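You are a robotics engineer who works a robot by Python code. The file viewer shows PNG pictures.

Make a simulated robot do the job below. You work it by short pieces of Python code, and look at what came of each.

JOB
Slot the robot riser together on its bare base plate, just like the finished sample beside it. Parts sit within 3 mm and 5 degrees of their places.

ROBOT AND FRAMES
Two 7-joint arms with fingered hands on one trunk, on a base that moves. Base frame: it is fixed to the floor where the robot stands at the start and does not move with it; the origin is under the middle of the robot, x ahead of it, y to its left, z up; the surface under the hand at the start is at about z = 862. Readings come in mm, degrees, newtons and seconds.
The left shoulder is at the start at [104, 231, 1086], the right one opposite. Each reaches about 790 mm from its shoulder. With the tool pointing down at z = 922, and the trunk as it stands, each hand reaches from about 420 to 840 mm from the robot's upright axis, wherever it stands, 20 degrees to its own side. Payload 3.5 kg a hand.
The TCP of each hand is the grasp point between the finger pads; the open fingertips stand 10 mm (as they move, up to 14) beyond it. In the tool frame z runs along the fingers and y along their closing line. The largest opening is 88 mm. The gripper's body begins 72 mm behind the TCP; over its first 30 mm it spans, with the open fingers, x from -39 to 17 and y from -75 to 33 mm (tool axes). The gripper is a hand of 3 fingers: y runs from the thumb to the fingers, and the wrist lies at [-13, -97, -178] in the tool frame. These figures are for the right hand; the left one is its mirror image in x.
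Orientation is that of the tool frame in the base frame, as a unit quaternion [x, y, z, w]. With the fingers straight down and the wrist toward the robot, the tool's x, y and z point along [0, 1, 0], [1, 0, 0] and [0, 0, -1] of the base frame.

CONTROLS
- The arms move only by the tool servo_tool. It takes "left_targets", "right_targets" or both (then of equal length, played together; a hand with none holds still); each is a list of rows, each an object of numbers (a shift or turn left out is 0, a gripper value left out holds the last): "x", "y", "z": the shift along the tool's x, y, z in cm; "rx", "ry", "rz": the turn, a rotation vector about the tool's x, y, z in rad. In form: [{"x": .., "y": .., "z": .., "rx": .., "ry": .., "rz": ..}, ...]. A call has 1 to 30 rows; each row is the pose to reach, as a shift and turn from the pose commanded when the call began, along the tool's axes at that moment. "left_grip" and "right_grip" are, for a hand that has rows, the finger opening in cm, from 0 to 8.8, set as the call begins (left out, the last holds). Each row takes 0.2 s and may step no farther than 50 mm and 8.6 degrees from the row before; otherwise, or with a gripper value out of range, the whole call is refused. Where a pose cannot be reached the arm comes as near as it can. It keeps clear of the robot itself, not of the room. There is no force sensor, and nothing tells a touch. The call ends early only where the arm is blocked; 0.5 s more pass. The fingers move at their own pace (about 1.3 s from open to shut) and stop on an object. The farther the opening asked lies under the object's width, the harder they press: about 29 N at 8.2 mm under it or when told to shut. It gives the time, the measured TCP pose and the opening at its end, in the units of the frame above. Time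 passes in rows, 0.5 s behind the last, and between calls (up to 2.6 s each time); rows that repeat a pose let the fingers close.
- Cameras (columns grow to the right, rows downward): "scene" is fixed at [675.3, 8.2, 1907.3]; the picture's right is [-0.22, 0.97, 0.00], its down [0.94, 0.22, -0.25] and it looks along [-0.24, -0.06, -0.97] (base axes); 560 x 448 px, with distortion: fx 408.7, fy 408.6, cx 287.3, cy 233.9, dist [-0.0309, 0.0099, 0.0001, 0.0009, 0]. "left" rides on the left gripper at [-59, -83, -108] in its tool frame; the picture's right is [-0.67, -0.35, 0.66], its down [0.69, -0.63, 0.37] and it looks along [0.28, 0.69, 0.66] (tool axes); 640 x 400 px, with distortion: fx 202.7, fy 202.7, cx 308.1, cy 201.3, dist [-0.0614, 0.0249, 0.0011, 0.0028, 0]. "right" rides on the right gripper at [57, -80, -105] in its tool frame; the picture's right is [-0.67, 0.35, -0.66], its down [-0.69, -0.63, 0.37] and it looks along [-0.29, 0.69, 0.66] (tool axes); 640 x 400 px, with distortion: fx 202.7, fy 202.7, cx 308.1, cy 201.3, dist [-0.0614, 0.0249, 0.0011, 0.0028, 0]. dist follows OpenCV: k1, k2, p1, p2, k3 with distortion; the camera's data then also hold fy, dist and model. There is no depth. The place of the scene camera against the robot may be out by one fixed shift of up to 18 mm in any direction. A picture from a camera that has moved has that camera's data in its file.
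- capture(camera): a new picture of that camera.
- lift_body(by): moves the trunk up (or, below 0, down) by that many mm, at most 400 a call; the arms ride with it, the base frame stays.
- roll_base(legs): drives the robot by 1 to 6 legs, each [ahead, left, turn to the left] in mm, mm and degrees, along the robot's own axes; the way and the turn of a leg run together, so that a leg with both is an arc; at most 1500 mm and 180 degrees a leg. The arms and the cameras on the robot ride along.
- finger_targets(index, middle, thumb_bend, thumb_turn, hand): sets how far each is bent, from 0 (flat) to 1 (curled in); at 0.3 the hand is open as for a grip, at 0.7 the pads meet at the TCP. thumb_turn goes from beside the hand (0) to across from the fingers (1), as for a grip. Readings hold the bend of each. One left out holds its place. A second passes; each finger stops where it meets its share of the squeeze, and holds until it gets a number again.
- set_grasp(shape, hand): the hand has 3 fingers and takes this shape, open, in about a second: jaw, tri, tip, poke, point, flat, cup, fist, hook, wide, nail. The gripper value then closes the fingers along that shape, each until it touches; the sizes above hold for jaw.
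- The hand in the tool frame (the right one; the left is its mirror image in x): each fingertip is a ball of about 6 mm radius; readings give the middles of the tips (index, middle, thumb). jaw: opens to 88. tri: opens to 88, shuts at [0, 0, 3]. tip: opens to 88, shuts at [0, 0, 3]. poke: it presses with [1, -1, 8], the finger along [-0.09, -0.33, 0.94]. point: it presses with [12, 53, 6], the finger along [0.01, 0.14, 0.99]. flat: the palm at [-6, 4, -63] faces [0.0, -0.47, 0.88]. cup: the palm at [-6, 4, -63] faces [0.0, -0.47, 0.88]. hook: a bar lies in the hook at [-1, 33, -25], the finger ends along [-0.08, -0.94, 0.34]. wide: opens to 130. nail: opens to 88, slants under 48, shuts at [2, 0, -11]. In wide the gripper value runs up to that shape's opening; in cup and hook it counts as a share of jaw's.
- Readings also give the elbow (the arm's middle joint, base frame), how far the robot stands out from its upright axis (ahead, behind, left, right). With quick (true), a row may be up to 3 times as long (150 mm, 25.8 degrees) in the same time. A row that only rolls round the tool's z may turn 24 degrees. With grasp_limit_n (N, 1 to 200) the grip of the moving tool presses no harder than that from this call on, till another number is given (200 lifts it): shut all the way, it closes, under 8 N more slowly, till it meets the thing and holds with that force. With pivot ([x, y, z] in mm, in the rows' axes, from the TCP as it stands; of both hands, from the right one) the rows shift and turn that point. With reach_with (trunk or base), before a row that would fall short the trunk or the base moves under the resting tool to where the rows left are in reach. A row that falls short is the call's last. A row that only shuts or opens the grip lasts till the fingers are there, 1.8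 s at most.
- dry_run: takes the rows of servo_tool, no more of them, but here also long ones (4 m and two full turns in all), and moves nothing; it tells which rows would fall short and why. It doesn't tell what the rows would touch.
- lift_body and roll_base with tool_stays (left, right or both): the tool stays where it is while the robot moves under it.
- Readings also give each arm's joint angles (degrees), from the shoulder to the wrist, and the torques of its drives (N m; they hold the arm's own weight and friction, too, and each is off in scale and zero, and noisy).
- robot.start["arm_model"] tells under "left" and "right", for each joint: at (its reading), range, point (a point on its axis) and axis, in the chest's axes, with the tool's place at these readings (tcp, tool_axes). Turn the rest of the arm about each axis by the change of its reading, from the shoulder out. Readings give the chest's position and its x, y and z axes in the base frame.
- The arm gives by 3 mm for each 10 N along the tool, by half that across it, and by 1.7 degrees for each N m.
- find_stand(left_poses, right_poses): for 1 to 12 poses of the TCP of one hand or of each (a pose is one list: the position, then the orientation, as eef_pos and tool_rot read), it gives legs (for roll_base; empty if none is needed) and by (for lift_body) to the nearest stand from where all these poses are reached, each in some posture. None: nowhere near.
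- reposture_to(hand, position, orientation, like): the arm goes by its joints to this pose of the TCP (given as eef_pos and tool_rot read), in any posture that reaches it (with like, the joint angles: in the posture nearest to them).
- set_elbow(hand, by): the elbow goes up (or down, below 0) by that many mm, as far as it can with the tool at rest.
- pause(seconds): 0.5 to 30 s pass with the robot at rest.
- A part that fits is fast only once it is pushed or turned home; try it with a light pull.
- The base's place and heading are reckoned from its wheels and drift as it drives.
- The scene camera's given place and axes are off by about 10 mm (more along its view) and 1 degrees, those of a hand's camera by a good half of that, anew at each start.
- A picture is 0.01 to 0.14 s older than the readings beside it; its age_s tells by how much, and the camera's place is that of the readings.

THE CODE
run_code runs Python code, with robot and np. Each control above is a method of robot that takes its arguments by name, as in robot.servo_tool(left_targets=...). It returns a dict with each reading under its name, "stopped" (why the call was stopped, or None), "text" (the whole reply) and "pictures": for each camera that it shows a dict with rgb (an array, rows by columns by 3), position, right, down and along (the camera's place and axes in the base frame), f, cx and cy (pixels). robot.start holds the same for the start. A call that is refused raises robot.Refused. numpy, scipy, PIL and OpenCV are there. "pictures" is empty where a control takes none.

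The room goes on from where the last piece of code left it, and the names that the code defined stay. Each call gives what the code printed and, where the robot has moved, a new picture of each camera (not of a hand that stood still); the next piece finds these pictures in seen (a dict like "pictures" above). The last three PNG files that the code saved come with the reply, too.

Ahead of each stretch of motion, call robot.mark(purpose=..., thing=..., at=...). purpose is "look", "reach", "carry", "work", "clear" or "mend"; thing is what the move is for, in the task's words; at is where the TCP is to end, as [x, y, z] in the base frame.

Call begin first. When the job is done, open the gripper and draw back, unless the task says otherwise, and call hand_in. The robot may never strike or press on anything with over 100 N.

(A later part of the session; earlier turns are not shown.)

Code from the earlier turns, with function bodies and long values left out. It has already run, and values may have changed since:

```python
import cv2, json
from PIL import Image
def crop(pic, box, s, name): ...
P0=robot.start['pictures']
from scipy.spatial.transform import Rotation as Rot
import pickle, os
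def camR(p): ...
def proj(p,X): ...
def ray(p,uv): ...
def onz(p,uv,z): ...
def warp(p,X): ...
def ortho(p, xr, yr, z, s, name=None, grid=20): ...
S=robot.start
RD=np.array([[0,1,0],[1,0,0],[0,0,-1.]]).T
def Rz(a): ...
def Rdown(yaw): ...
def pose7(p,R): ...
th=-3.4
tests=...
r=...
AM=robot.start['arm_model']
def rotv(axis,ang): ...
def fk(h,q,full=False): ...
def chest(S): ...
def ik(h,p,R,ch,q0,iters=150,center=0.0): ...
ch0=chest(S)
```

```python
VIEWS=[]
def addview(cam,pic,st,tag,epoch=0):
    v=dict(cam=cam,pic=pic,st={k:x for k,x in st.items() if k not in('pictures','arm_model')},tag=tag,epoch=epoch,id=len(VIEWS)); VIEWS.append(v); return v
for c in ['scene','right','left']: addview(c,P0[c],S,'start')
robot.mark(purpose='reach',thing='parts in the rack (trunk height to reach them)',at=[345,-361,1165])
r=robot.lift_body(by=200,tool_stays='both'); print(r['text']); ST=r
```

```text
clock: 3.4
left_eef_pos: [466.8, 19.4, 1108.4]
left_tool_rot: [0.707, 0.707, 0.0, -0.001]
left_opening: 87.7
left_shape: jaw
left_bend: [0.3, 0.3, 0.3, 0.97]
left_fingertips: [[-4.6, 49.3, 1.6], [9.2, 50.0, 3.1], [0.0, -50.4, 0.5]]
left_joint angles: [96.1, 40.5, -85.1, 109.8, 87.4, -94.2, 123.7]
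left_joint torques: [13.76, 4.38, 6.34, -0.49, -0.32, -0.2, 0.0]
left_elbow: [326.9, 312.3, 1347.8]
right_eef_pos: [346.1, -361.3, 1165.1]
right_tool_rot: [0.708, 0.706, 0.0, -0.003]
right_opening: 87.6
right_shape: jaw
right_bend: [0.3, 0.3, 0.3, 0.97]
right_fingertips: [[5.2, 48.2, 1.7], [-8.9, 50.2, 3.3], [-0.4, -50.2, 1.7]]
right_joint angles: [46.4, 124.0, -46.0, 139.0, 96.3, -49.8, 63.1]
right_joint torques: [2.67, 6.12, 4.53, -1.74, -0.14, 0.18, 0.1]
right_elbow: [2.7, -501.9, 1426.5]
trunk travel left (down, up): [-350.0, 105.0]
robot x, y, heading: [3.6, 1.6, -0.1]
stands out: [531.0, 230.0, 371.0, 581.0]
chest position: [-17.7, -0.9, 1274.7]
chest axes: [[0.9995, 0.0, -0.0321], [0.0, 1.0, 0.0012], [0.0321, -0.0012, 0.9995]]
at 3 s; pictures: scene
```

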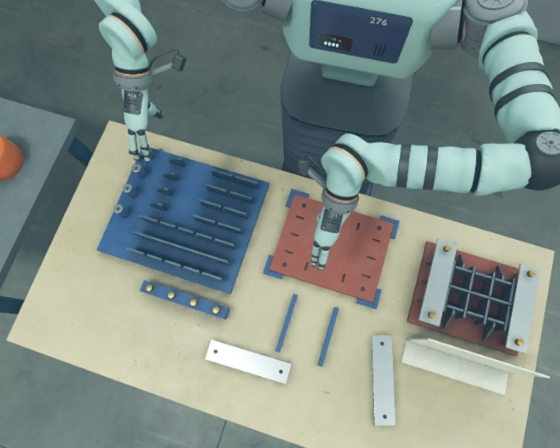

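```python
ch=chest(ST)
tests2=dict(tests)
tests2.update({'gus pick180':([420,-410,890],th+180),'gus pick180b':([375,-405,890],th+180),'gus near+90':([340,110,900],th+90),
'spacer far L':([500,160,915],45),'spacer near L':([335,170,915],45),'pin L':([640,-190,900],20),'spacer4':([455,-495,900],0),'plate2':([735,-80,865],th),'plate place':([420,-50,915],th+90)})
for dx,dy in [(0,0),(-50,0)]:
    c2=(ch[0]+[dx,dy,0],ch[1]); print('--',dx,dy)
    for k,(p,y) in tests2.items():
        best=None
        for q0 in ([40,60,-30,100,60,-70,60],[40,60,-30,100,100,-70,-60],[40,60,-30,100,-60,70,-60]):
            q,e,m=ik('right',p,Rdown(y),c2,q0,80,3000)
            if best is None or (e<0.5 and best[1]>0.5): best=(q,e,m)
        print('%14s'%k,np.round(best[0]),round(best[1],1),round(best[2]))
print('left')
for k,(p,y) in {'plate':([700,245,865],10-90),'place':([410,160,915],th-90),'gus pick':([285,-400,890],th),'gus pickb':([330,-400,890],th),'gus near':([340,110,900],th-90),'obs':([480,300,1030],-90),'obs2':([400,280,1030],-45)}.items():
    q,e,m=ik('left',p,Rdown(y),ch,ST['left_joint angles'],80,3000);print('%14s'%k,np.round(q),round(e,1),round(m))
```

```text
-- 0 0
     long pick [ 20.  58. -35. 105.  49. -68.  68.] 0.0 39
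     long near [  35.    6.  -63.  100.   38. -122.  117.] 0.0 29
      long far [  53.    9.  -65.   82.   45. -102.  111.] 0.0 32
    cross pick [-13.  37. -24. 135.  28. -90.  69.] 0.0 9
 cross place R [ 49.  33. -60.  90.  94. -64. -17.] 0.0 54
 cross place L [ 61.  11. -70.  72.  88. -57.  -7.] 0.0 34
      gus pick [-25.  77. -16. 126.  31. -46.  73.] 0.0 18
       gus far [ 64.   5. -61.  46. 101. -61. -31.] 0.0 28
      gus near [  79.  -21.  -92.   39.  127. -135. -138.] 0.0 2
     gus near2 [  80.    3.  -97.   75.  129. -129. -129.] 0.0 26
        spacer [-36.  87.  -7. 113.  38. -24.  61.] 0.0 30
           pin [ 47.  41. -37.  50.  63. -53.  30.] 0.0 48
         plate [ 71.  -0. -79.   3.  70. -29.  47.] 65.5 1
   gus pick180 [  53.   51.  -64.   52.  138. -133. -118.] 0.0 26
  gus pick180b [  48.   60.  -66.   71.  138. -126. -114.] 0.0 26
   gus near+90 [ 55.  18. -73.  92.  75. -59.   9.] 0.0 41
  spacer far L [ 70.   2. -74.  54.  63. -52.  44.] 0.0 25
 spacer near L [ 58.   5. -78.  92.  47. -80.  79.] 0.0 28
         pin L [ 54.  29. -46.  50.  68. -52.  18.] 0.0 48
       spacer4 [ 14.  72. -30.  85.  75. -41.  24.] 0.0 59
        plate2 [ 71.  -0. -79.   3.  70. -29.  47.] 65.5 1
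   plate place [ 47.  38. -58.  93.  97. -66. -18.] 0.0 51
-- -50 0
     long pick [ 28.  53. -38.  93.  51. -66.  62.] 0.0 51
     long near [  45.    8.  -64.   92.   43. -113.  116.] 0.0 31
      long far [ 59.   8. -66.  69.  46. -90. 104.] 0.0 31
    cross pick [  3.  48. -34. 129.  34. -89.  83.] 0.0 15
 cross place R [ 52.  28. -56.  76. 100. -68. -26.] 0.0 51
 cross place L [ 64.   6. -66.  55.  97. -58. -22.] 0.0 29
      gus pick [-12.  75. -21. 119.  40. -50.  68.] 0.0 25
       gus far [ 70.  -6. -47.  18. 103. -64. -51.] 11.4 16
      gus near [  38.  -23.   13.   60.  -17. -157.  172.] 335.0 0
     gus near2 [  78.    1.  -93.   62.  125. -132. -139.] 0.0 24
        spacer [-18.  87. -19. 108.  49. -28.  54.] 0.0 36
           pin [ 62.  29. -41.  16.  74. -41.   6.] 9.2 14
         plate [ 70.   3. -84.   7.  67. -27.  53.] 109.3 5
   gus pick180 [  62.   31.  -50.   11.  117. -135. -138.] 4.6 9
  gus pick180b [  54.   49.  -64.   51.  138. -133. -118.] 0.0 26
   gus near+90 [ 57.  16. -70.  81.  84. -58.  -3.] 0.0 39
  spacer far L [ 76.  -9. -75.  24.  84. -42.  16.] 0.0 14
 spacer near L [ 62.   5. -77.  83.  50. -72.  71.] 0.0 28
         pin L [ 67.  16. -45.  15.  82. -42.  -9.] 11.6 13
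       spacer4 [ 23.  64. -30.  73.  79. -46.  17.] 0.0 71
        plate2 [ 70.   3. -84.   7.  67. -27.  53.] 109.3 5
   plate place [ 50.  32. -54.  79. 102. -70. -27.] 0.0 55
left
         plate [ 65.  21. -54.   8. 131. -69. -81.] 95.8 6
         place [ 48.  55. -63.  96. 117. -62. -42.] 0.0 47
      gus pick [ 81. -23. -90.  21.  66. -89. 125.] 373.0 0
     gus pickb [ 82. -23. -90.  14.  66. -81. 117.] 377.2 0
      gus near [ 56.  57. -83. 110. 100. -42. -29.] 0.0 34
           obs [  43.   57.  -29.   79.  134. -104.  -38.] 0.0 30
          obs2 [ 53.  91. -68. 122.  96. -38.   9.] 0.0 22
at 3 s; pictures: none, as the robot has not moved
```

```python
def cap(cam,n=1):
    ps=[robot.capture(camera=cam)['pictures'][cam] for i in range(n)]
    p=dict(ps[-1]); 
    if n>1: p['rgb']=np.round(np.mean([q['rgb'].astype(float) for q in ps],0)).astype(np.uint8)
    return p
for h in ['left','right']:
    c=cap(h); addview(h,c,ST,'lifted')
    R=Rot.from_quat(ST[h+'_tool_rot']).as_matrix(); p=np.array(ST[h+'_eef_pos'])
    print(h,c['position']-P0[h]['position'],np.degrees(Rot.from_matrix(camR(c)@camR(P0[h]).T).as_rotvec()),R.T@(c['position']-p))
    g0=cv2.cvtColor(P0[h]['rgb'],cv2.COLOR_RGB2GRAY); g1=cv2.cvtColor(c['rgb'],cv2.COLOR_RGB2GRAY)
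    pts=np.float32([[440,240],[488,293],[531,338],[578,386],[415,265],[361,354],[395,124]] if h=='left' else [[121,116],[237,359],[260,323],[20,230],[241,119],[63,130]])
    q,st,er=cv2.calcOpticalFlowPyrLK(g0,g1,pts,None,winSize=(15,15),maxLevel=1)
    pred=proj(c,onz(P0[h],pts,865))
    print(np.c_[q-pts,pred-pts])
```

```text
left [-0.5 -0.6 -2.1] [ 0.13  0.16 -0.11] [ -58.65  -84.45 -107.76]
[[ 0.05 -0.56 -1.1  -1.09]
 [-0.12 -0.52 -1.12 -1.26]
 [-0.97 -0.32 -1.3  -1.52]
 [ 0.36 -0.61 -1.71 -1.97]
 [-0.1  -0.51 -1.04 -0.94]
 [ 0.05 -0.42 -0.83 -0.62]
 [-0.23 -0.47 -1.23 -1.03]]
right [ 0.3  0.  -0.3] [-0.05  0.04 -0.09] [  56.72  -80.8  -104.52]
[[ 0.24  0.04 -0.57 -0.47]
 [ 0.47 -0.09 -0.03 -0.3 ]
 [ 0.49 -0.15 -0.05 -0.3 ]
 [ 2.15 -0.22 -0.86 -0.14]
 [ 0.21 -0.28 -0.22 -0.45]
 [ 0.48  0.22 -0.85 -0.46]]
at 3 s; pictures: none, as the robot has not moved
```

```python
from scipy.spatial.transform import Slerp
CMD={h:[(np.array(S[h+'_eef_pos'])+np.array(ST[h+'_eef_pos']))/2,RD.copy()] for h in ['left','right']}
def meas(h,st=None):
    st=st or ST
    return np.array(st[h+'_eef_pos'],float),Rot.from_quat(st[h+'_tool_rot']).as_matrix()
def yawof(R):
    M=R@RD.T; return np.degrees(np.arctan2(M[1,0],M[0,0]))
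def path(h,wps,vmax=40.,wmax=7.5,n=None,blend=15.,ease=True):
    """poses along waypoints (corners rounded), eased; returns list of (p,R)"""
    ps=[CMD[h][0]]+[np.asarray(w[0],float) for w in wps]; Rs=[CMD[h][1]]+[w[1] for w in wps]
    L=[max(np.linalg.norm(ps[i+1]-ps[i]),np.degrees(Rot.from_matrix(Rs[i+1]@Rs[i].T).magnitude())*vmax/wmax,1e-6) for i in range(len(wps))]
    s=np.r_[0,np.cumsum(L)]; ps=np.array(ps); sl=Slerp(s,Rot.from_matrix(np.array(Rs)))
    if n is None: n=max(1,int(np.ceil(s[-1]/vmax+(1.0 if ease else 0)-1e-6)))
    if ease and n>2:
        w=np.ones(n); w[0]=0.5; w[-1]=0.5
    else: w=np.ones(n)
    u=np.cumsum(w)/w.sum()*s[-1]; u[-1]=s[-1]; out=[]
    for x in u:
        b=min(blend,x,s[-1]-x); xs=x+np.linspace(-b,b,9)
        p=np.array([np.interp(xs,s,ps[:,k]).mean() for k in range(3)])
        out.append((p,sl([min(x,s[-1])]).as_matrix()[0]))
    return out
def rows_of(h,poses):
    p0,R0=CMD[h]; rows=[]
    for p,R in poses:
        d=R0.T@(p-p0)/10; rv=Rot.from_matrix(R0.T@R).as_rotvec()
        rows.append(dict(x=float(d[0]),y=float(d[1]),z=float(d[2]),rx=float(rv[0]),ry=float(rv[1]),rz=float(rv[2])))
    return rows
LOG=[]
def status(h):
    p,R=meas(h); 
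    print(h,'pos',p,'yaw %.1f'%yawof(R),'err',p-CMD[h][0],np.degrees(Rot.from_matrix(R@CMD[h][1].T).as_rotvec()),'open',ST[h+'_opening'],'q',ST[h+'_joint angles'])
def servo(right=None,left=None,tag='',quiet=False,**kw):
    global ST
    a=dict(kw)
    if right is not None: a['right_targets']=rows_of('right',right)
    if left is not None: a['left_targets']=rows_of('left',left)
    r=robot.servo_tool(**a); ST=r
    for h,ps in (('right',right),('left',left)):
        if ps is not None:
            CMD[h]=[ps[-1][0].copy(),ps[-1][1].copy()]
            if not quiet: status(h)
    if r['stopped']: print('STOPPED:',r['stopped'])
    LOG.append(dict(tag=tag,st={k:v for k,v in r.items() if k!='pictures'},cmd={h:[CMD[h][0].copy(),CMD[h][1].copy()] for h in CMD}))
    return r
def dry(right=None,left=None):
    a={}
    if right is not None: a['right_targets']=rows_of('right',right)
    if left is not None: a['left_targets']=rows_of('left',left)
    print(robot.dry_run(**a)['text'])
def look(cam,tag,n=1):
    v=addview(cam,cap(cam,n),ST,tag); 
    if cam!='scene': v['cmd']=[CMD[cam][0].copy(),CMD[cam][1].copy()]
    return v
pl=path('left',[([450,290,1050],Rdown(-75))])
pr=path('right',[([462,-320,1000],Rdown(th))],n=len(pl))
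print(len(pl)); dry(right=pr); dry(left=pl)
robot.mark(purpose='reach',thing='first long rib in the rack',at=[462,-320,1000])
r=servo(right=pr,left=pl,right_grip=3.6)
print(r['text'],r['pictures'].keys())
vR=look('right','hover1'); vL=look('left','obs')
```

```text
11
every row is in reach
right fingertips at the last pose, as now bent (base frame): [[510.0, -317.0, 1000.0], [510.0, -331.0, 999.0], [410.0, -316.0, 1001.0]]
every row is in reach
left fingertips at the last pose, as now bent (base frame): [[456.0, 242.0, 1050.0], [470.0, 245.0, 1049.0], [436.0, 339.0, 1051.0]]
right pos [ 458.9 -319.9 1003. ] yaw -3.1 err [-3.1  0.1  3. ] [ 0.16 -0.    0.32] open 36.6 q [40.1, 78.7, -51.8, 117.8, 63.2, -68.4, 82.0]
left pos [ 447.8  290.4 1051.2] yaw -74.8 err [-2.2  0.4  1.2] [0.11 0.01 0.17] open 87.7 q [60.4, 81.4, -66.9, 98.9, 139.1, -62.5, -40.9]
clock: 6.8
left_eef_pos: [447.8, 290.4, 1051.2]
left_tool_rot: [0.991, 0.132, 0.0, -0.001]
left_opening: 87.7
left_shape: jaw
left_bend: [0.3, 0.3, 0.3, 0.97]
left_fingertips: [[-4.6, 49.3, 1.6], [9.2, 50.0, 3.1], [0.0, -50.4, 0.5]]
left_joint angles: [60.4, 81.4, -66.9, 98.9, 139.1, -62.5, -40.9]
left_joint torques: [11.39, 8.02, 6.82, 0.13, 0.24, 0.17, 0.01]
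left_elbow: [177.3, 504.3, 1290.9]
right_eef_pos: [458.9, -319.9, 1003.0]
right_tool_rot: [0.726, 0.688, 0.001, -0.001]
right_opening: 36.6
right_shape: jaw
right_bend: [0.53, 0.54, 0.53, 1.0]
right_fingertips: [[5.2, 23.5, 4.3], [-7.8, 23.8, 3.6], [0.0, -24.9, 2.6]]
right_joint angles: [40.1, 78.7, -51.8, 117.8, 63.2, -68.4, 82.0]
right_joint torques: [8.27, 8.26, 6.17, 1.41, -0.11, 0.07, 0.09]
right_elbow: [148.9, -515.8, 1243.5]
left joints allow a turn about the tool's z of: [60.0, -140.0]
right joints allow a turn about the tool's z of: [60.0, -290.0]
trunk travel left (down, up): [-350.0, 105.0]
robot x, y, heading: [3.6, 1.6, -0.1]
stands out: [513.0, 230.0, 573.0, 581.0]
chest position: [-16.4, -0.7, 1275.6]
chest axes: [[0.9995, 0.0, -0.0326], [0.0, 1.0, 0.0], [0.0326, 0.0, 0.9995]] dict_keys([])
at 7 s; pictures: scene, right, left
```

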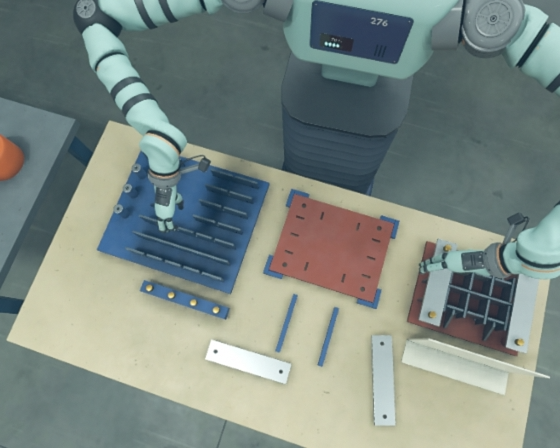

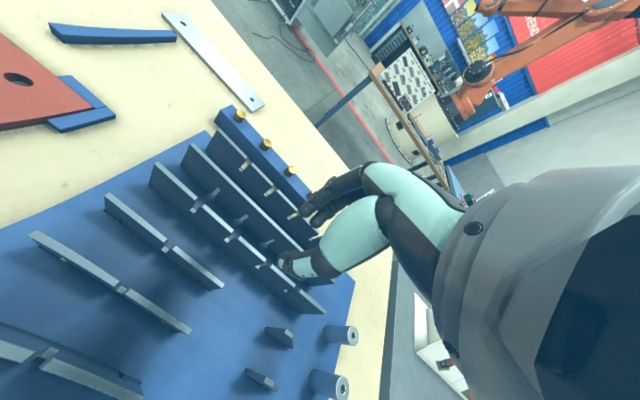

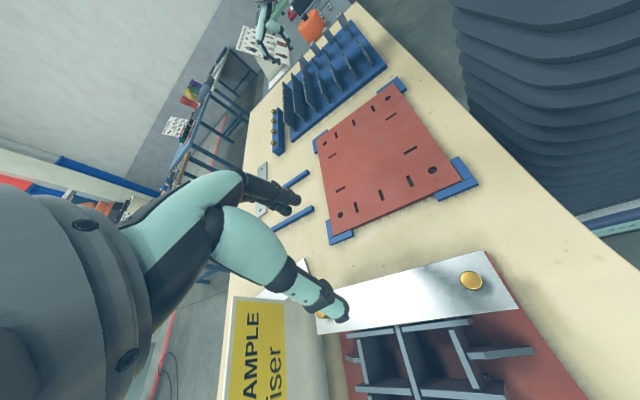

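```python
vS=look('scene','clear',4)
crop(vR['pic'],(0,80,370,400),4,'a.png')
crop(vL['pic'],(300,230,600,400),5,'b.png')
crop(vL['pic'],(250,0,500,260),5,'c.png')
```

```text
at 7 s; pictures: a.png, b.png, c.png
```

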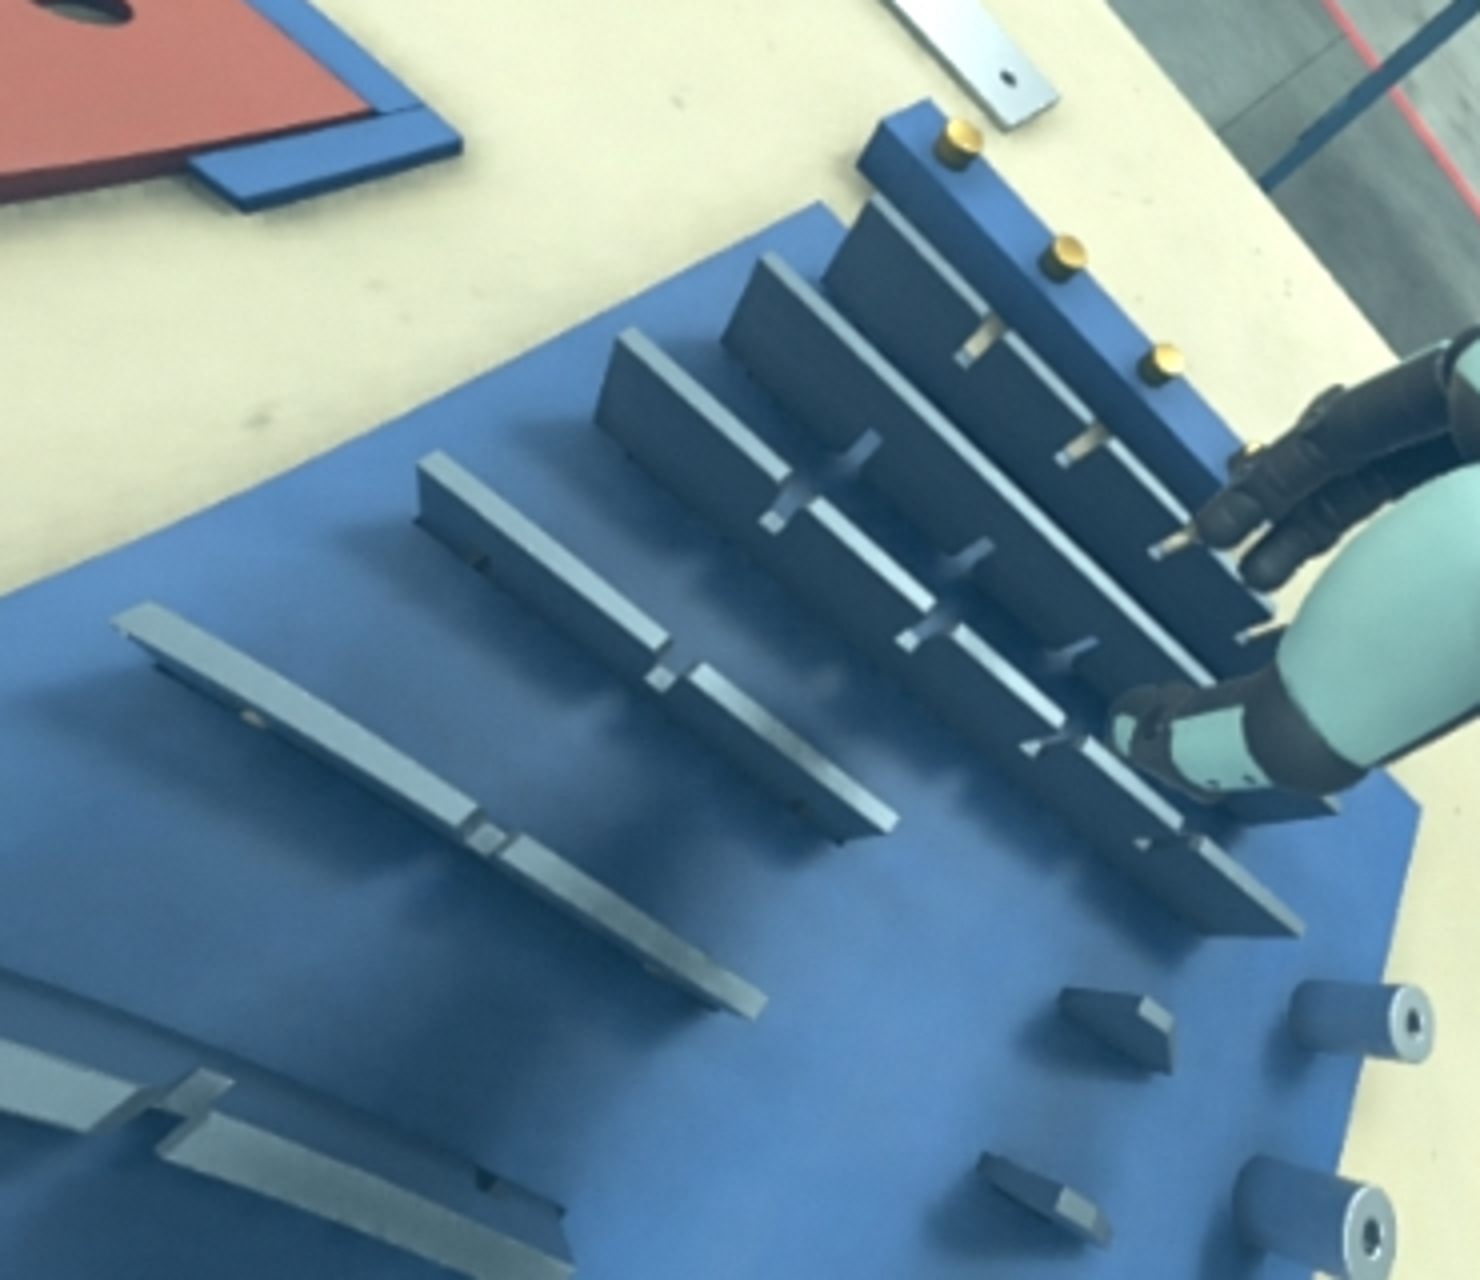

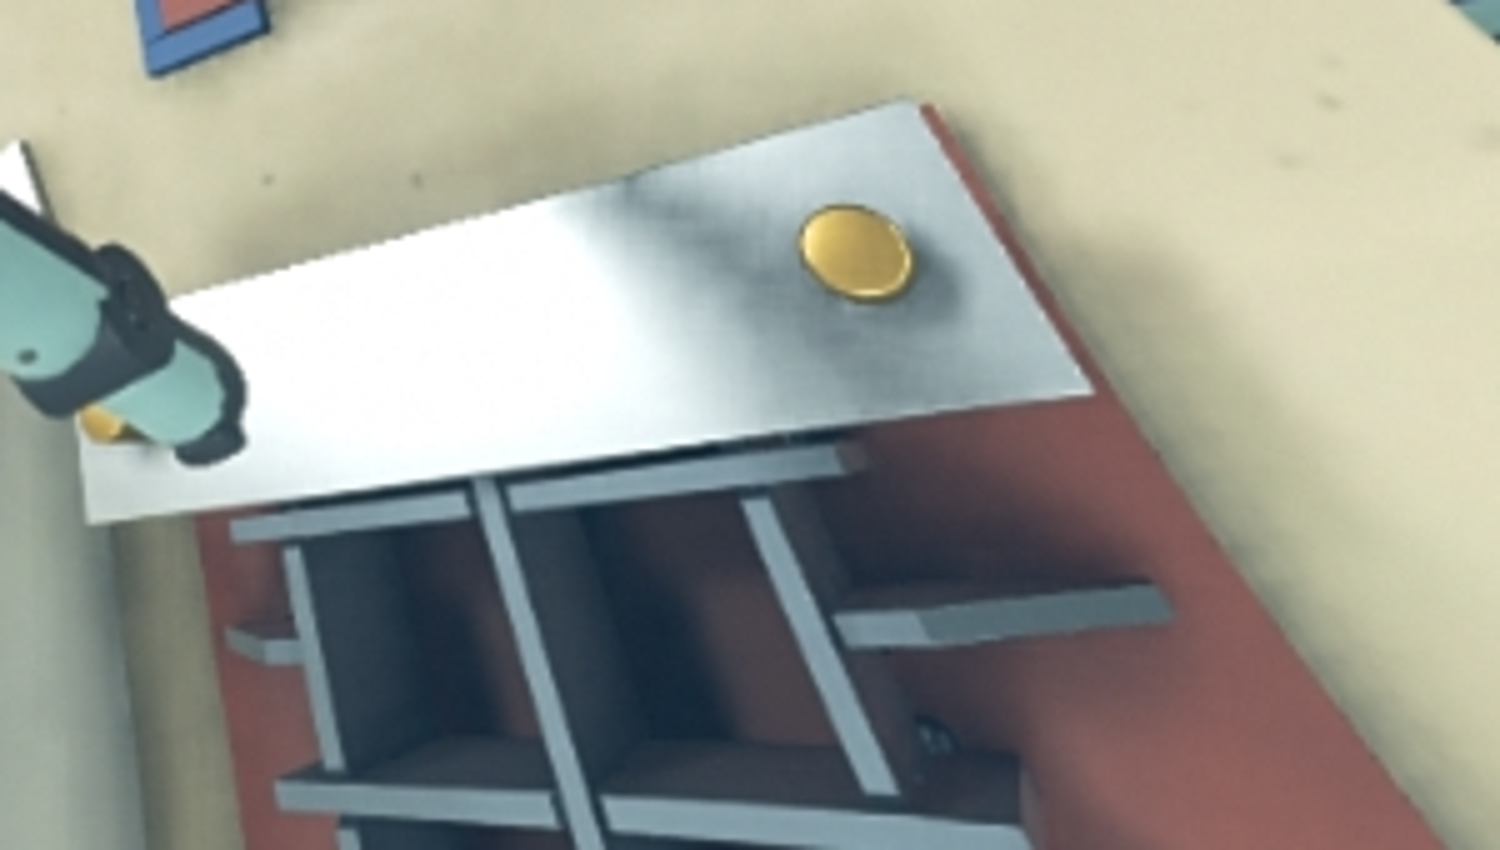

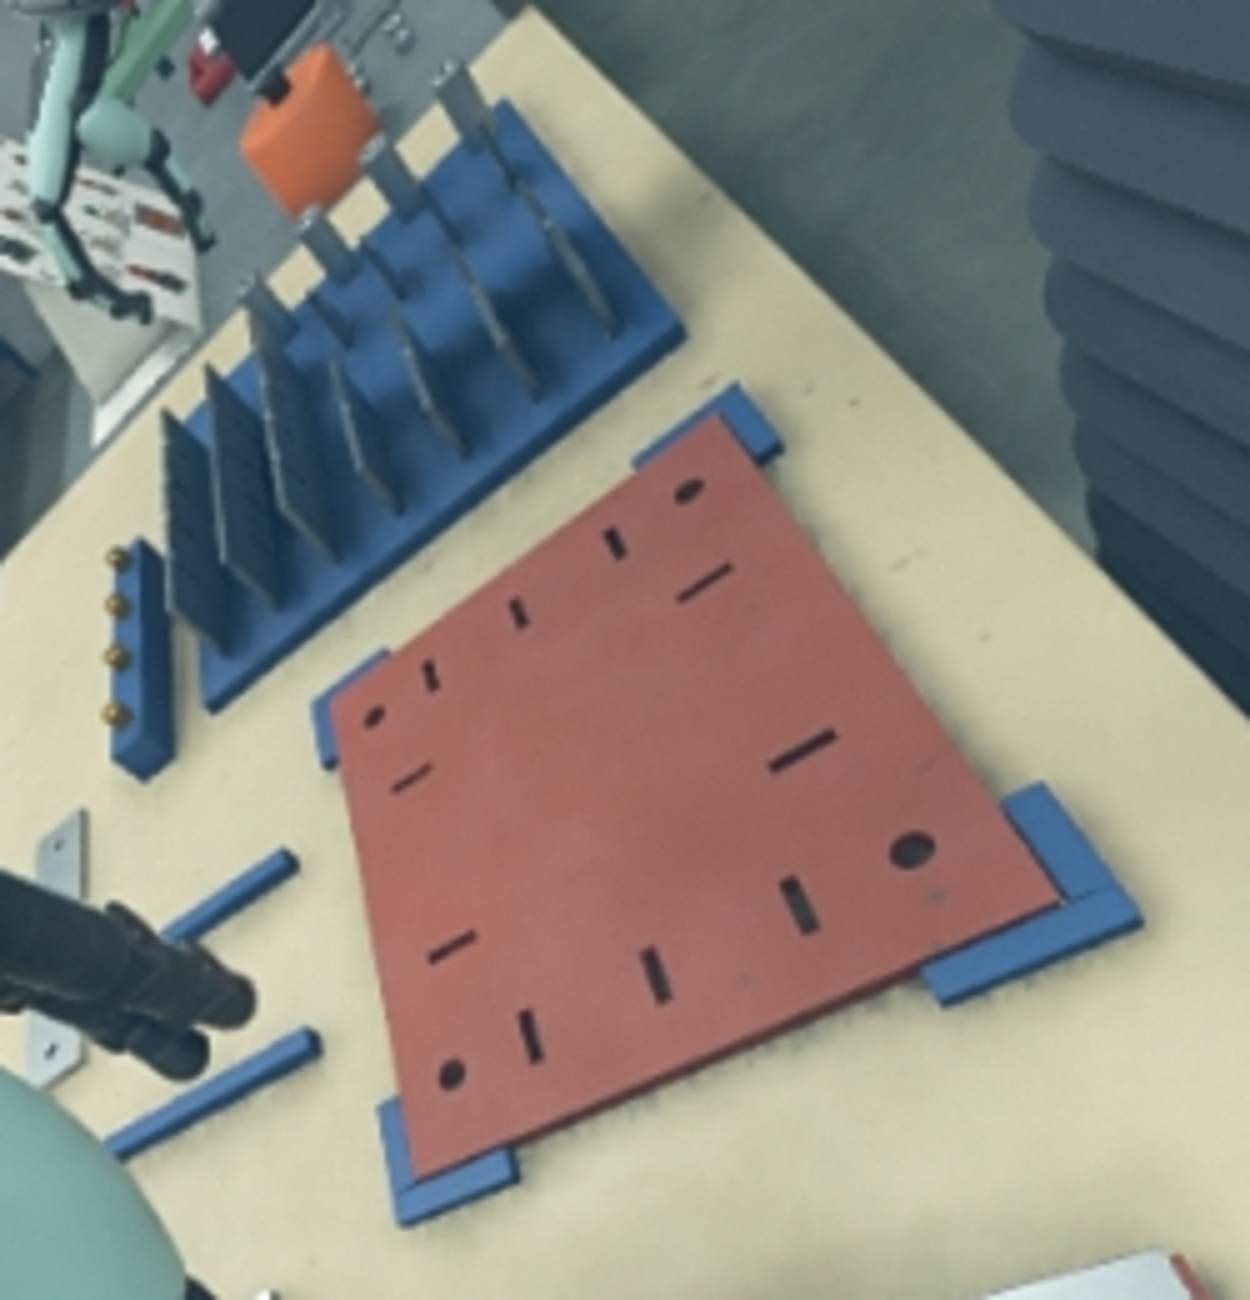

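```python
def enh(rgb,g=0.6):
    return (255*(np.asarray(rgb)/255.)**g).astype(np.uint8)
pp=cap('left',6); crop(enh(pp['rgb']),(440,315,540,400),12,'a.png')
crop(enh(vS['pic']['rgb']),(430,245,530,350),10,'b.png')
crop(enh(P0['left']['rgb']),(195,300,310,400),10,'c.png')
```

```text
at 7 s; pictures: a.png, b.png, c.png
```

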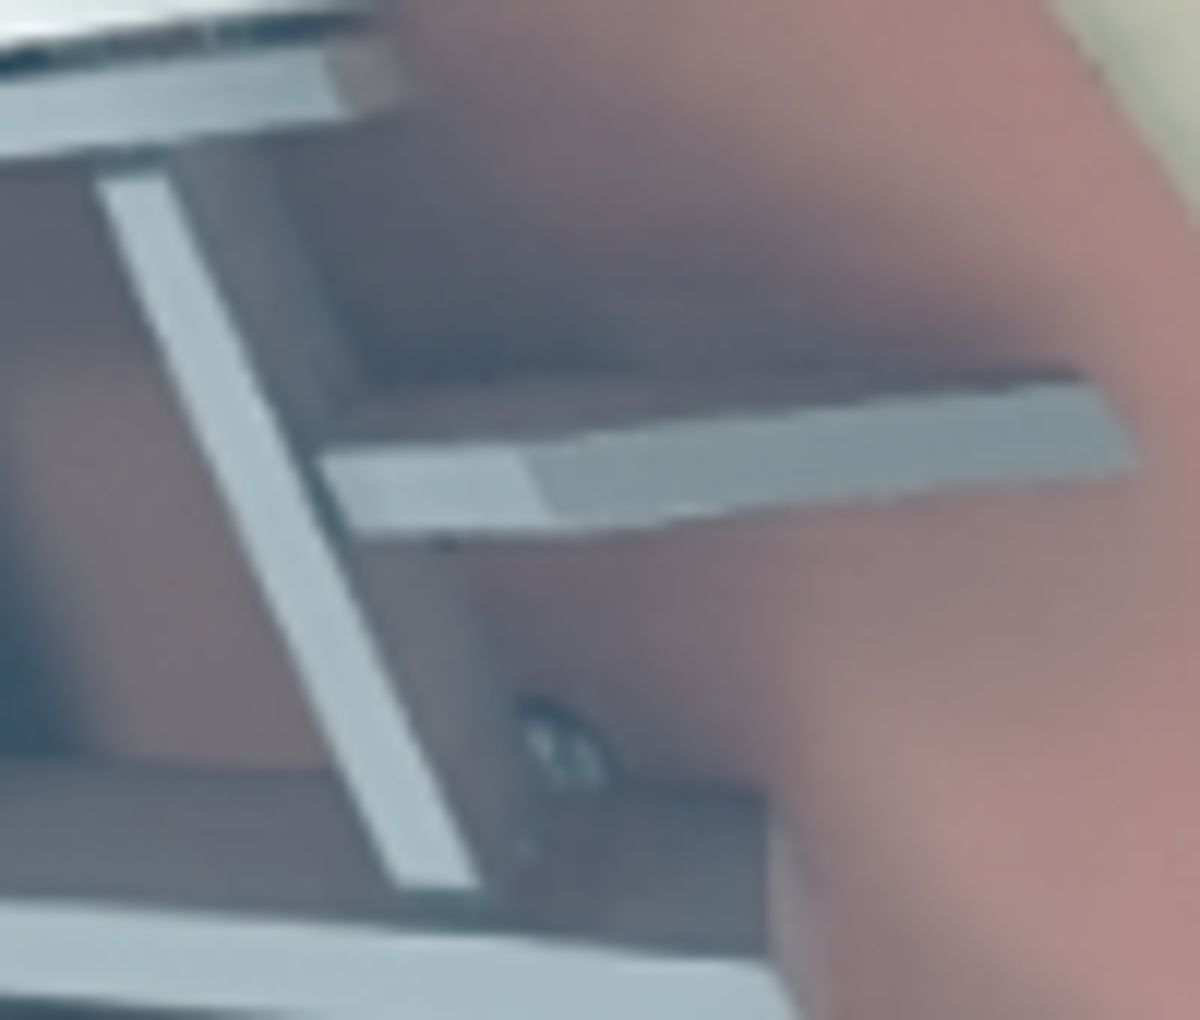

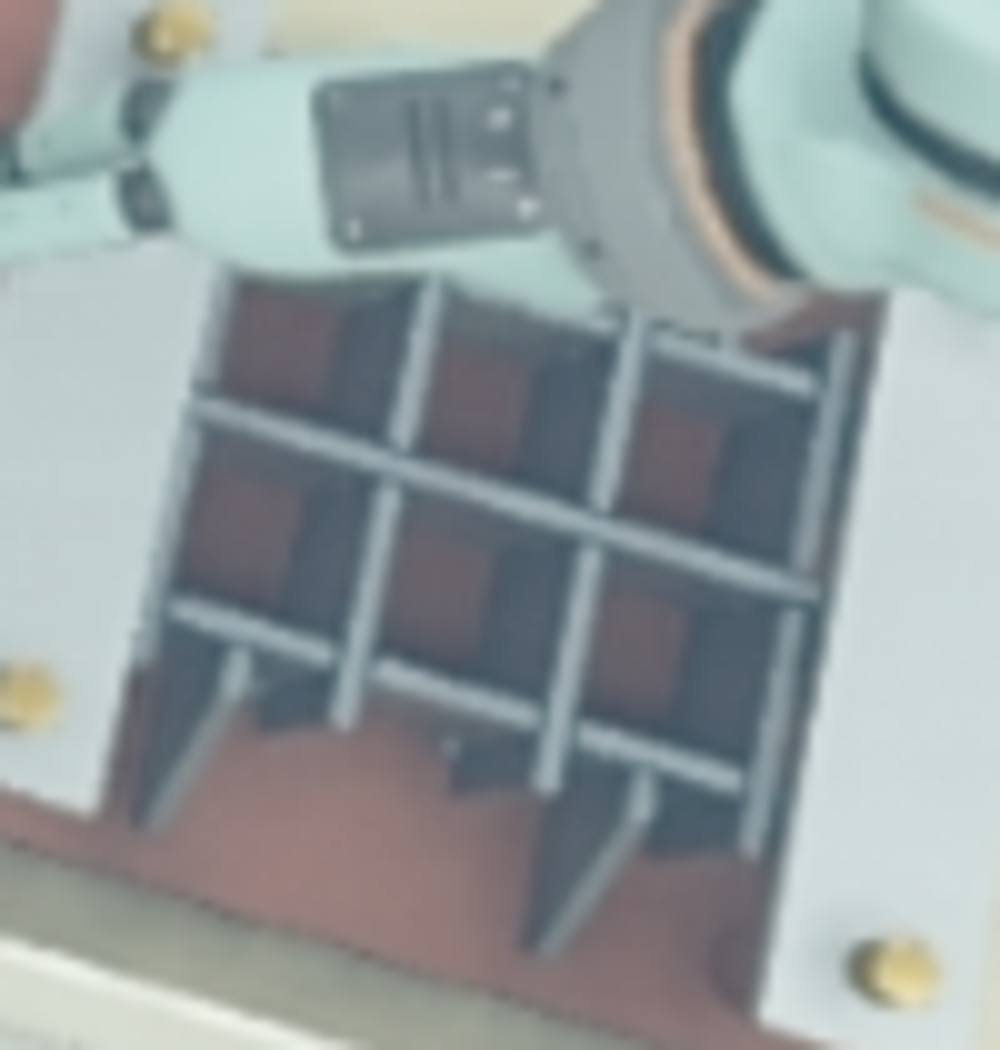

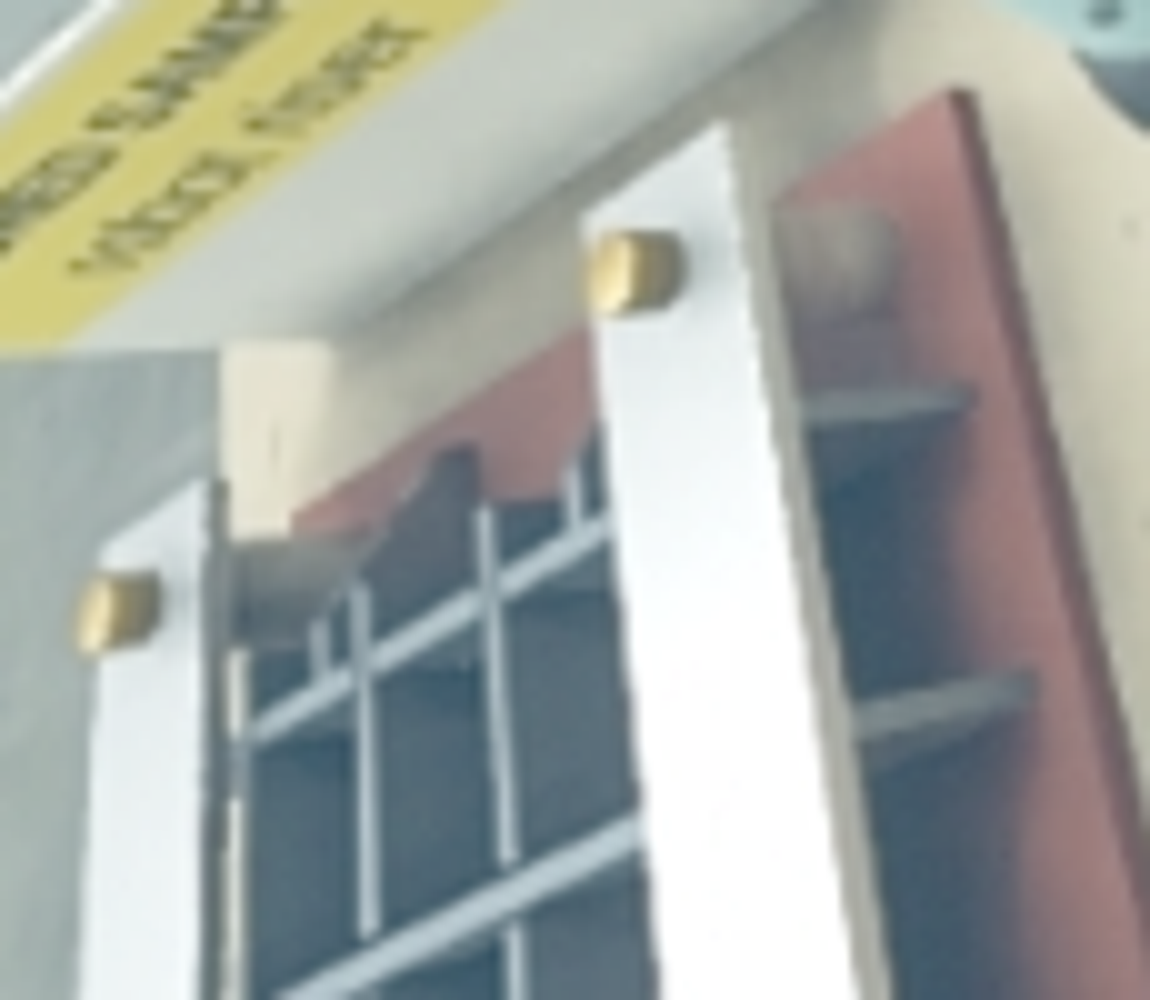

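```python
lib=r'''
import numpy as np, cv2
from scipy.spatial.transform import Rotation as Rot
from scipy.optimize import least_squares
def rv(v): return cv2.Rodrigues(np.radians(np.asarray(v,float)))[0]
def lg(R): return np.degrees(Rot.from_matrix(R).as_rotvec())
def onR(M):
    u,s,vt=np.linalg.svd(np.asarray(M,float)); return u@vt
XN={'right':(np.array([56.6,-80.4,-104.8]),onR([[-0.6703,-0.6851,-0.2853],[0.3475,-0.6295,0.695],[-0.6557,0.3667,0.66]])),
    'left':(np.array([-59.2,-83.6,-108.2]),onR([[-0.6706,0.6848,0.2851],[-0.3472,-0.6294,0.6952],[0.6555,0.3672,0.6599]]))}
def toolmeas(v):
    if 'tm' in v: return v['tm']
    h=v['cam']; p1=np.array(v['st'][h+'_eef_pos'],float); R1=Rot.from_quat(v['st'][h+'_tool_rot']).as_matrix()
    R2=camR(v['pic'])@XN[h][1].T; R=onR(R1+R2); p2=v['pic']['position']-R@XN[h][0]
    v['tm']=((p1+p2)/2,R); return v['tm']
Z6=np.zeros(6)
def toolpose(v,P):
    p,R=toolmeas(v); d=P.get('v%d'%v['id'],Z6)
    return p+d[:3],rv(d[3:])@R
def vcam(v,P):
    c=dict(v['pic']); d=P.get('cam_'+v['cam'],Z6)
    if v['cam']=='scene':
        pos=c['position']+d[:3]; R=rv(d[3:])@camR(c)
    else:
        p,T=toolpose(v,P); t,X=XN[v['cam']]
        pos=p+T@(t+d[:3]); R=T@rv(d[3:])@X
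    k=P.get('int_'+v['cam'])
    if k is not None:
        c['f']=c['f']+k[0]; c['fy']=c['fy']+k[0]; c['cx']=c['cx']+k[1]; c['cy']=c['cy']+k[2]
    c['position']=pos; c['right'],c['down'],c['along']=R.T; c['R']=R
    return c
'''
exec(lib)
def camR(p):
    if 'R' in p: return p['R']
    return onR(np.array([p['right'],p['down'],p['along']],float).T)
def c2p(box,s,pts): return {k:(box[0]+(x+.5)/s-.5,box[1]+(y+.5)/s-.5) for k,(x,y) in pts.items()}
OBS={}
OBS[2]={**c2p((160,180),4,dict(hFR=(1123,240),gFR=(1022,343),gFL=(823,461),sFR=(1192,316),sML=(802,695),sNL=(864,853),cFR=(1158,141))),
        **c2p((400,10),4,dict(p1=(131,452),p2=(255,347),p3=(397,230),p4=(578,80),rFL=(203,570),l3=(291,489),l2=(402,546),l1=(543,617))),'hNR':(578,386)}
OBS[1]=c2p((10,110),4,dict(hFR=(446,25),sFR=(361,46),sMR=(211,78),cFR=(553,70),rNL=(27,476),rNR=(895,1085),rFR=(1188,550),rFL=(795,121),p1=(885,81),p2=(951,155),p3=(1014,227),p4=(1075,297),sp1=(924,1000),sp2=(1005,854),t1R=(927,37),l1=(678,194),l2=(754,155),l3=(818,123),l1e=(1047,571),c4=(584,250),c4e=(800,461)))
OBS[5]=c2p((0,80),4,dict(cFR=(378,111),rFL=(821,201),rFR=(1421,806),p1=(963,135),p2=(1069,250),p3=(1165,358),t1R=(1008,78),sp4=(1413,1022),sp3=(1371,1236),l1=(617,335),l2=(759,258),l3=(871,197),l1e=(1297,938),c4=(417,464),c4e=(886,835)))
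OBS[6]=c2p((250,0),5,dict(hNR=(689,491),hFR=(374,716),hFL=(452,1075),hNL=(912,850),cNL=(1062,901),cFL=(416,1178),cNR=(719,413),rNL=(684,326),rNR=(503,98),rFL=(207,700),gFR=(412,778),gFL=(453,947),sFR=(430,676),sMR=(518,612),sML=(656,975),sNL=(799,905),t1R=(58,846),t1L=(51,1051)))
OBS[7]={**c2p((190,180),4,dict(hNR=(456,102),hNL=(757,192),hFR=(378,339),hFL=(690,436),t1R=(102,685),t1L=(363,766),gFR=(465,346),gFL=(614,393),sFR=(395,288),sMR=(419,218),sML=(724,312),sNL=(744,241))),
        **c2p((85,130),5,dict(rNL=(922,266),rFR=(62,598),p1=(655,900),p2=(541,862),p3=(430,825),p4=(321,789),sp4=(166,394),sp3=(212,290),sp2=(255,190)))}
names=sorted({k for o in OBS.values() for k in o})
PAR={}; PRI={}
def setp(n,val,sig,mean=None):
    PAR[n]=np.atleast_1d(np.array(val,float)); PRI[n]=(PAR[n].copy() if mean is None else np.atleast_1d(np.array(mean,float)),np.ones_like(PAR[n])*np.array(sig,float))
setp('cam_scene',Z6,[15,15,15,1,1,1]); setp('cam_right',Z6,[5,5,5,.7,.7,.7]); setp('cam_left',Z6,[5,5,5,.7,.7,.7])
for i in [1,2,5,6]: setp('v%d'%i,Z6,[.5,.5,.5,.12,.12,.12])
for n in names:
    i=[i for i in OBS if n in OBS[i]][0]; setp('pt_'+n,onz(VIEWS[i]['pic'],OBS[i][n],870)[0],100)
def solve(free,fun,P=None,loss='linear',verbose=False):
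    P=PAR if P is None else P
    sz=[len(P[n]) for n in free]; ix=np.r_[0,np.cumsum(sz)]
    def un(x):
        Q=dict(P)
        for k,n in enumerate(free): Q[n]=x[ix[k]:ix[k+1]]
        return Q
    mu=np.concatenate([PRI[n][0] for n in free]); sg=np.concatenate([PRI[n][1] for n in free])
    f=lambda x: np.r_[fun(un(x)),(x-mu)/sg]
    r=least_squares(f,np.concatenate([P[n] for n in free]),loss=loss,x_scale=1.0)
    C=np.linalg.inv(r.jac.T@r.jac); sd=np.sqrt(np.diag(C))
    for k,n in enumerate(free): P[n]=r.x[ix[k]:ix[k+1]]
    return r,{n:sd[ix[k]:ix[k+1]] for k,n in enumerate(free)}
def fpts(P):
    out=[]
    for i,o in OBS.items():
        c=vcam(VIEWS[i],P); out.append(((proj(c,[P['pt_'+n] for n in o])-np.array(list(o.values())))/0.4).ravel())
    return np.concatenate(out)
r,sd=solve(list(PAR),fpts)
print(np.sqrt(np.mean(fpts(PAR)**2))*0.4)
for n in PAR: print(n,PAR[n],sd[n])
```

```text
0.19871968608928783
cam_scene [-4.49  1.18 -7.12 -0.74 -0.09  0.38] [7.64 6.32 4.92 0.34 0.42 0.31]
cam_right [ 3.77 -9.75 -5.09 -0.03 -0.52 -0.35] [2.71 2.73 3.49 0.23 0.28 0.3 ]
cam_left [-6.52 -5.24  4.52 -0.85 -0.27 -0.13] [2.01 1.91 3.48 0.22 0.23 0.31]
v1 [ 0.3  -0.15  0.11 -0.04 -0.04 -0.02] [0.47 0.48 0.48 0.11 0.11 0.1 ]
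v2 [ 0.02 -0.16 -0.1  -0.01 -0.04  0.  ] [0.5  0.5  0.49 0.12 0.12 0.1 ]
v5 [-0.39  0.2  -0.06  0.03  0.03  0.04] [0.47 0.47 0.48 0.11 0.11 0.1 ]
v6 [ 0.07  0.1   0.06  0.01 -0.01  0.01] [0.5  0.5  0.49 0.12 0.12 0.1 ]
pt_c4 [ 433.03 -185.44  889.86] [2.82 2.64 5.6 ]
pt_c4e [ 421.2  -315.54  896.56] [3.02 2.55 4.62]
pt_cFL [524.37 193.93 866.81] [44.21 44.54 77.91]
pt_cFR [513.02 -91.8  850.3 ] [1.88 1.68 4.04]
pt_cNL [318.35 213.56 870.9 ] [13.41 45.12 88.28]
pt_cNR [298.04 -44.54 872.64] [12.9  81.28 56.94]
pt_gFL [489.72 100.41 853.16] [1.22 1.38 4.05]
pt_gFR [481.73   0.45 853.23] [1.47 1.55 4.06]
pt_hFL [506.14 153.36 852.2 ] [1.26 1.44 4.21]
pt_hFR [490.01 -55.21 853.49] [1.64 1.63 4.04]
pt_hNL [337.04 166.52 852.49] [1.71 2.1  4.28]
pt_hNR [320.5  -42.18 852.91] [2.06 2.15 4.08]
pt_l1 [ 478.85 -189.52  902.29] [2.13 1.96 3.89]
pt_l1e [ 456.44 -445.    906.35] [3.55 2.97 4.25]
pt_l2 [ 522.93 -193.11  902.85] [2.12 1.92 3.91]
pt_l3 [ 567.37 -196.58  903.57] [2.16 1.9  3.94]
pt_p1 [ 644.05 -191.58  886.04] [2.18 1.88 4.  ]
pt_p2 [ 638.91 -251.2   887.23] [2.43 2.13 4.01]
pt_p3 [ 634.22 -310.28  886.77] [2.71 2.39 4.03]
pt_p4 [ 629.84 -369.77  887.33] [3.01 2.65 4.11]
pt_rFL [ 594.1  -174.53  855.61] [2.13 1.83 4.09]
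pt_rFR [ 564.88 -546.35  857.93] [3.93 3.53 4.47]
pt_rNL [ 278.53 -149.03  850.83] [2.46 2.57 4.09]
pt_rNR [ 250.87 -525.26  855.34] [3.97 4.29 5.29]
pt_sFR [455.25 -52.62 853.35] [1.68 1.72 4.02]
pt_sML [421.7  159.85 852.43] [1.34 1.59 4.05]
pt_sMR [405.61 -48.65 853.47] [1.8  1.94 4.  ]
pt_sNL [372.   163.72 852.41] [1.52 1.79 4.04]
pt_sp1 [ 279.42 -511.34  871.08] [ 6.45 46.2  88.6 ]
pt_sp2 [ 336.42 -496.49  906.67] [3.77 3.43 4.67]
pt_sp3 [ 395.88 -498.93  909.25] [3.72 3.77 4.38]
pt_sp4 [ 455.15 -504.44  907.87] [3.72 3.61 4.28]
pt_t1L [750.25  -2.93 851.35] [1.69 1.67 4.47]
pt_t1R [ 741.   -171.38  851.6 ] [2.23 1.93 4.25]
at 7 s; pictures: none, as the robot has not moved
```

```python
def ballring(c,X,r,n=48):
    d=X-c['position']; L=np.linalg.norm(d); d/=L
    a=np.cross(d,[0.3,0.5,0.8]); a/=np.linalg.norm(a); b=np.cross(d,a); t=np.linspace(0,2*np.pi,n+1)
    return X-d*r*r/L+r*np.sqrt(1-r*r/L/L)*(np.cos(t)[:,None]*a+np.sin(t)[:,None]*b)
def zoom(rgb,box,s,g=1.0):
    x0,y0,x1,y1=box
    im=np.array(Image.fromarray(np.asarray(rgb,np.uint8)[y0:y1,x0:x1]).resize(((x1-x0)*s,(y1-y0)*s),Image.BICUBIC))
    return enh(im,g) if g!=1 else im
def drawpl(im,uv,box,s,col,th=1):
    q=((np.asarray(uv)-box[:2]+0.5)*s-0.5)
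    if np.abs(q).max()>2e4: return
    cv2.polylines(im,[np.round(q*16).astype(np.int32)],False,col,th,cv2.LINE_AA,4)
ims=[]
for i,box in [(1,(245,165,365,325)),(5,(245,165,365,325)),(2,(250,170,370,330))]:
    v=VIEWS[i]; c=vcam(v,PAR); p,R=toolpose(v,PAR); im=zoom(v['pic']['rgb'],box,5,0.6)
    c0=vcam(v,{})
    for t in v['st'][v['cam']+'_fingertips']:
        drawpl(im,proj(c,ballring(c,p+R@np.array(t),6)),box,5,(255,0,0))
        drawpl(im,proj(c0,ballring(c0,p+R@np.array(t),6)),box,5,(255,255,0))
    ims.append(im)
Image.fromarray(np.hstack(ims)).save('a.png')
```

```text
at 7 s; pictures: a.png
```

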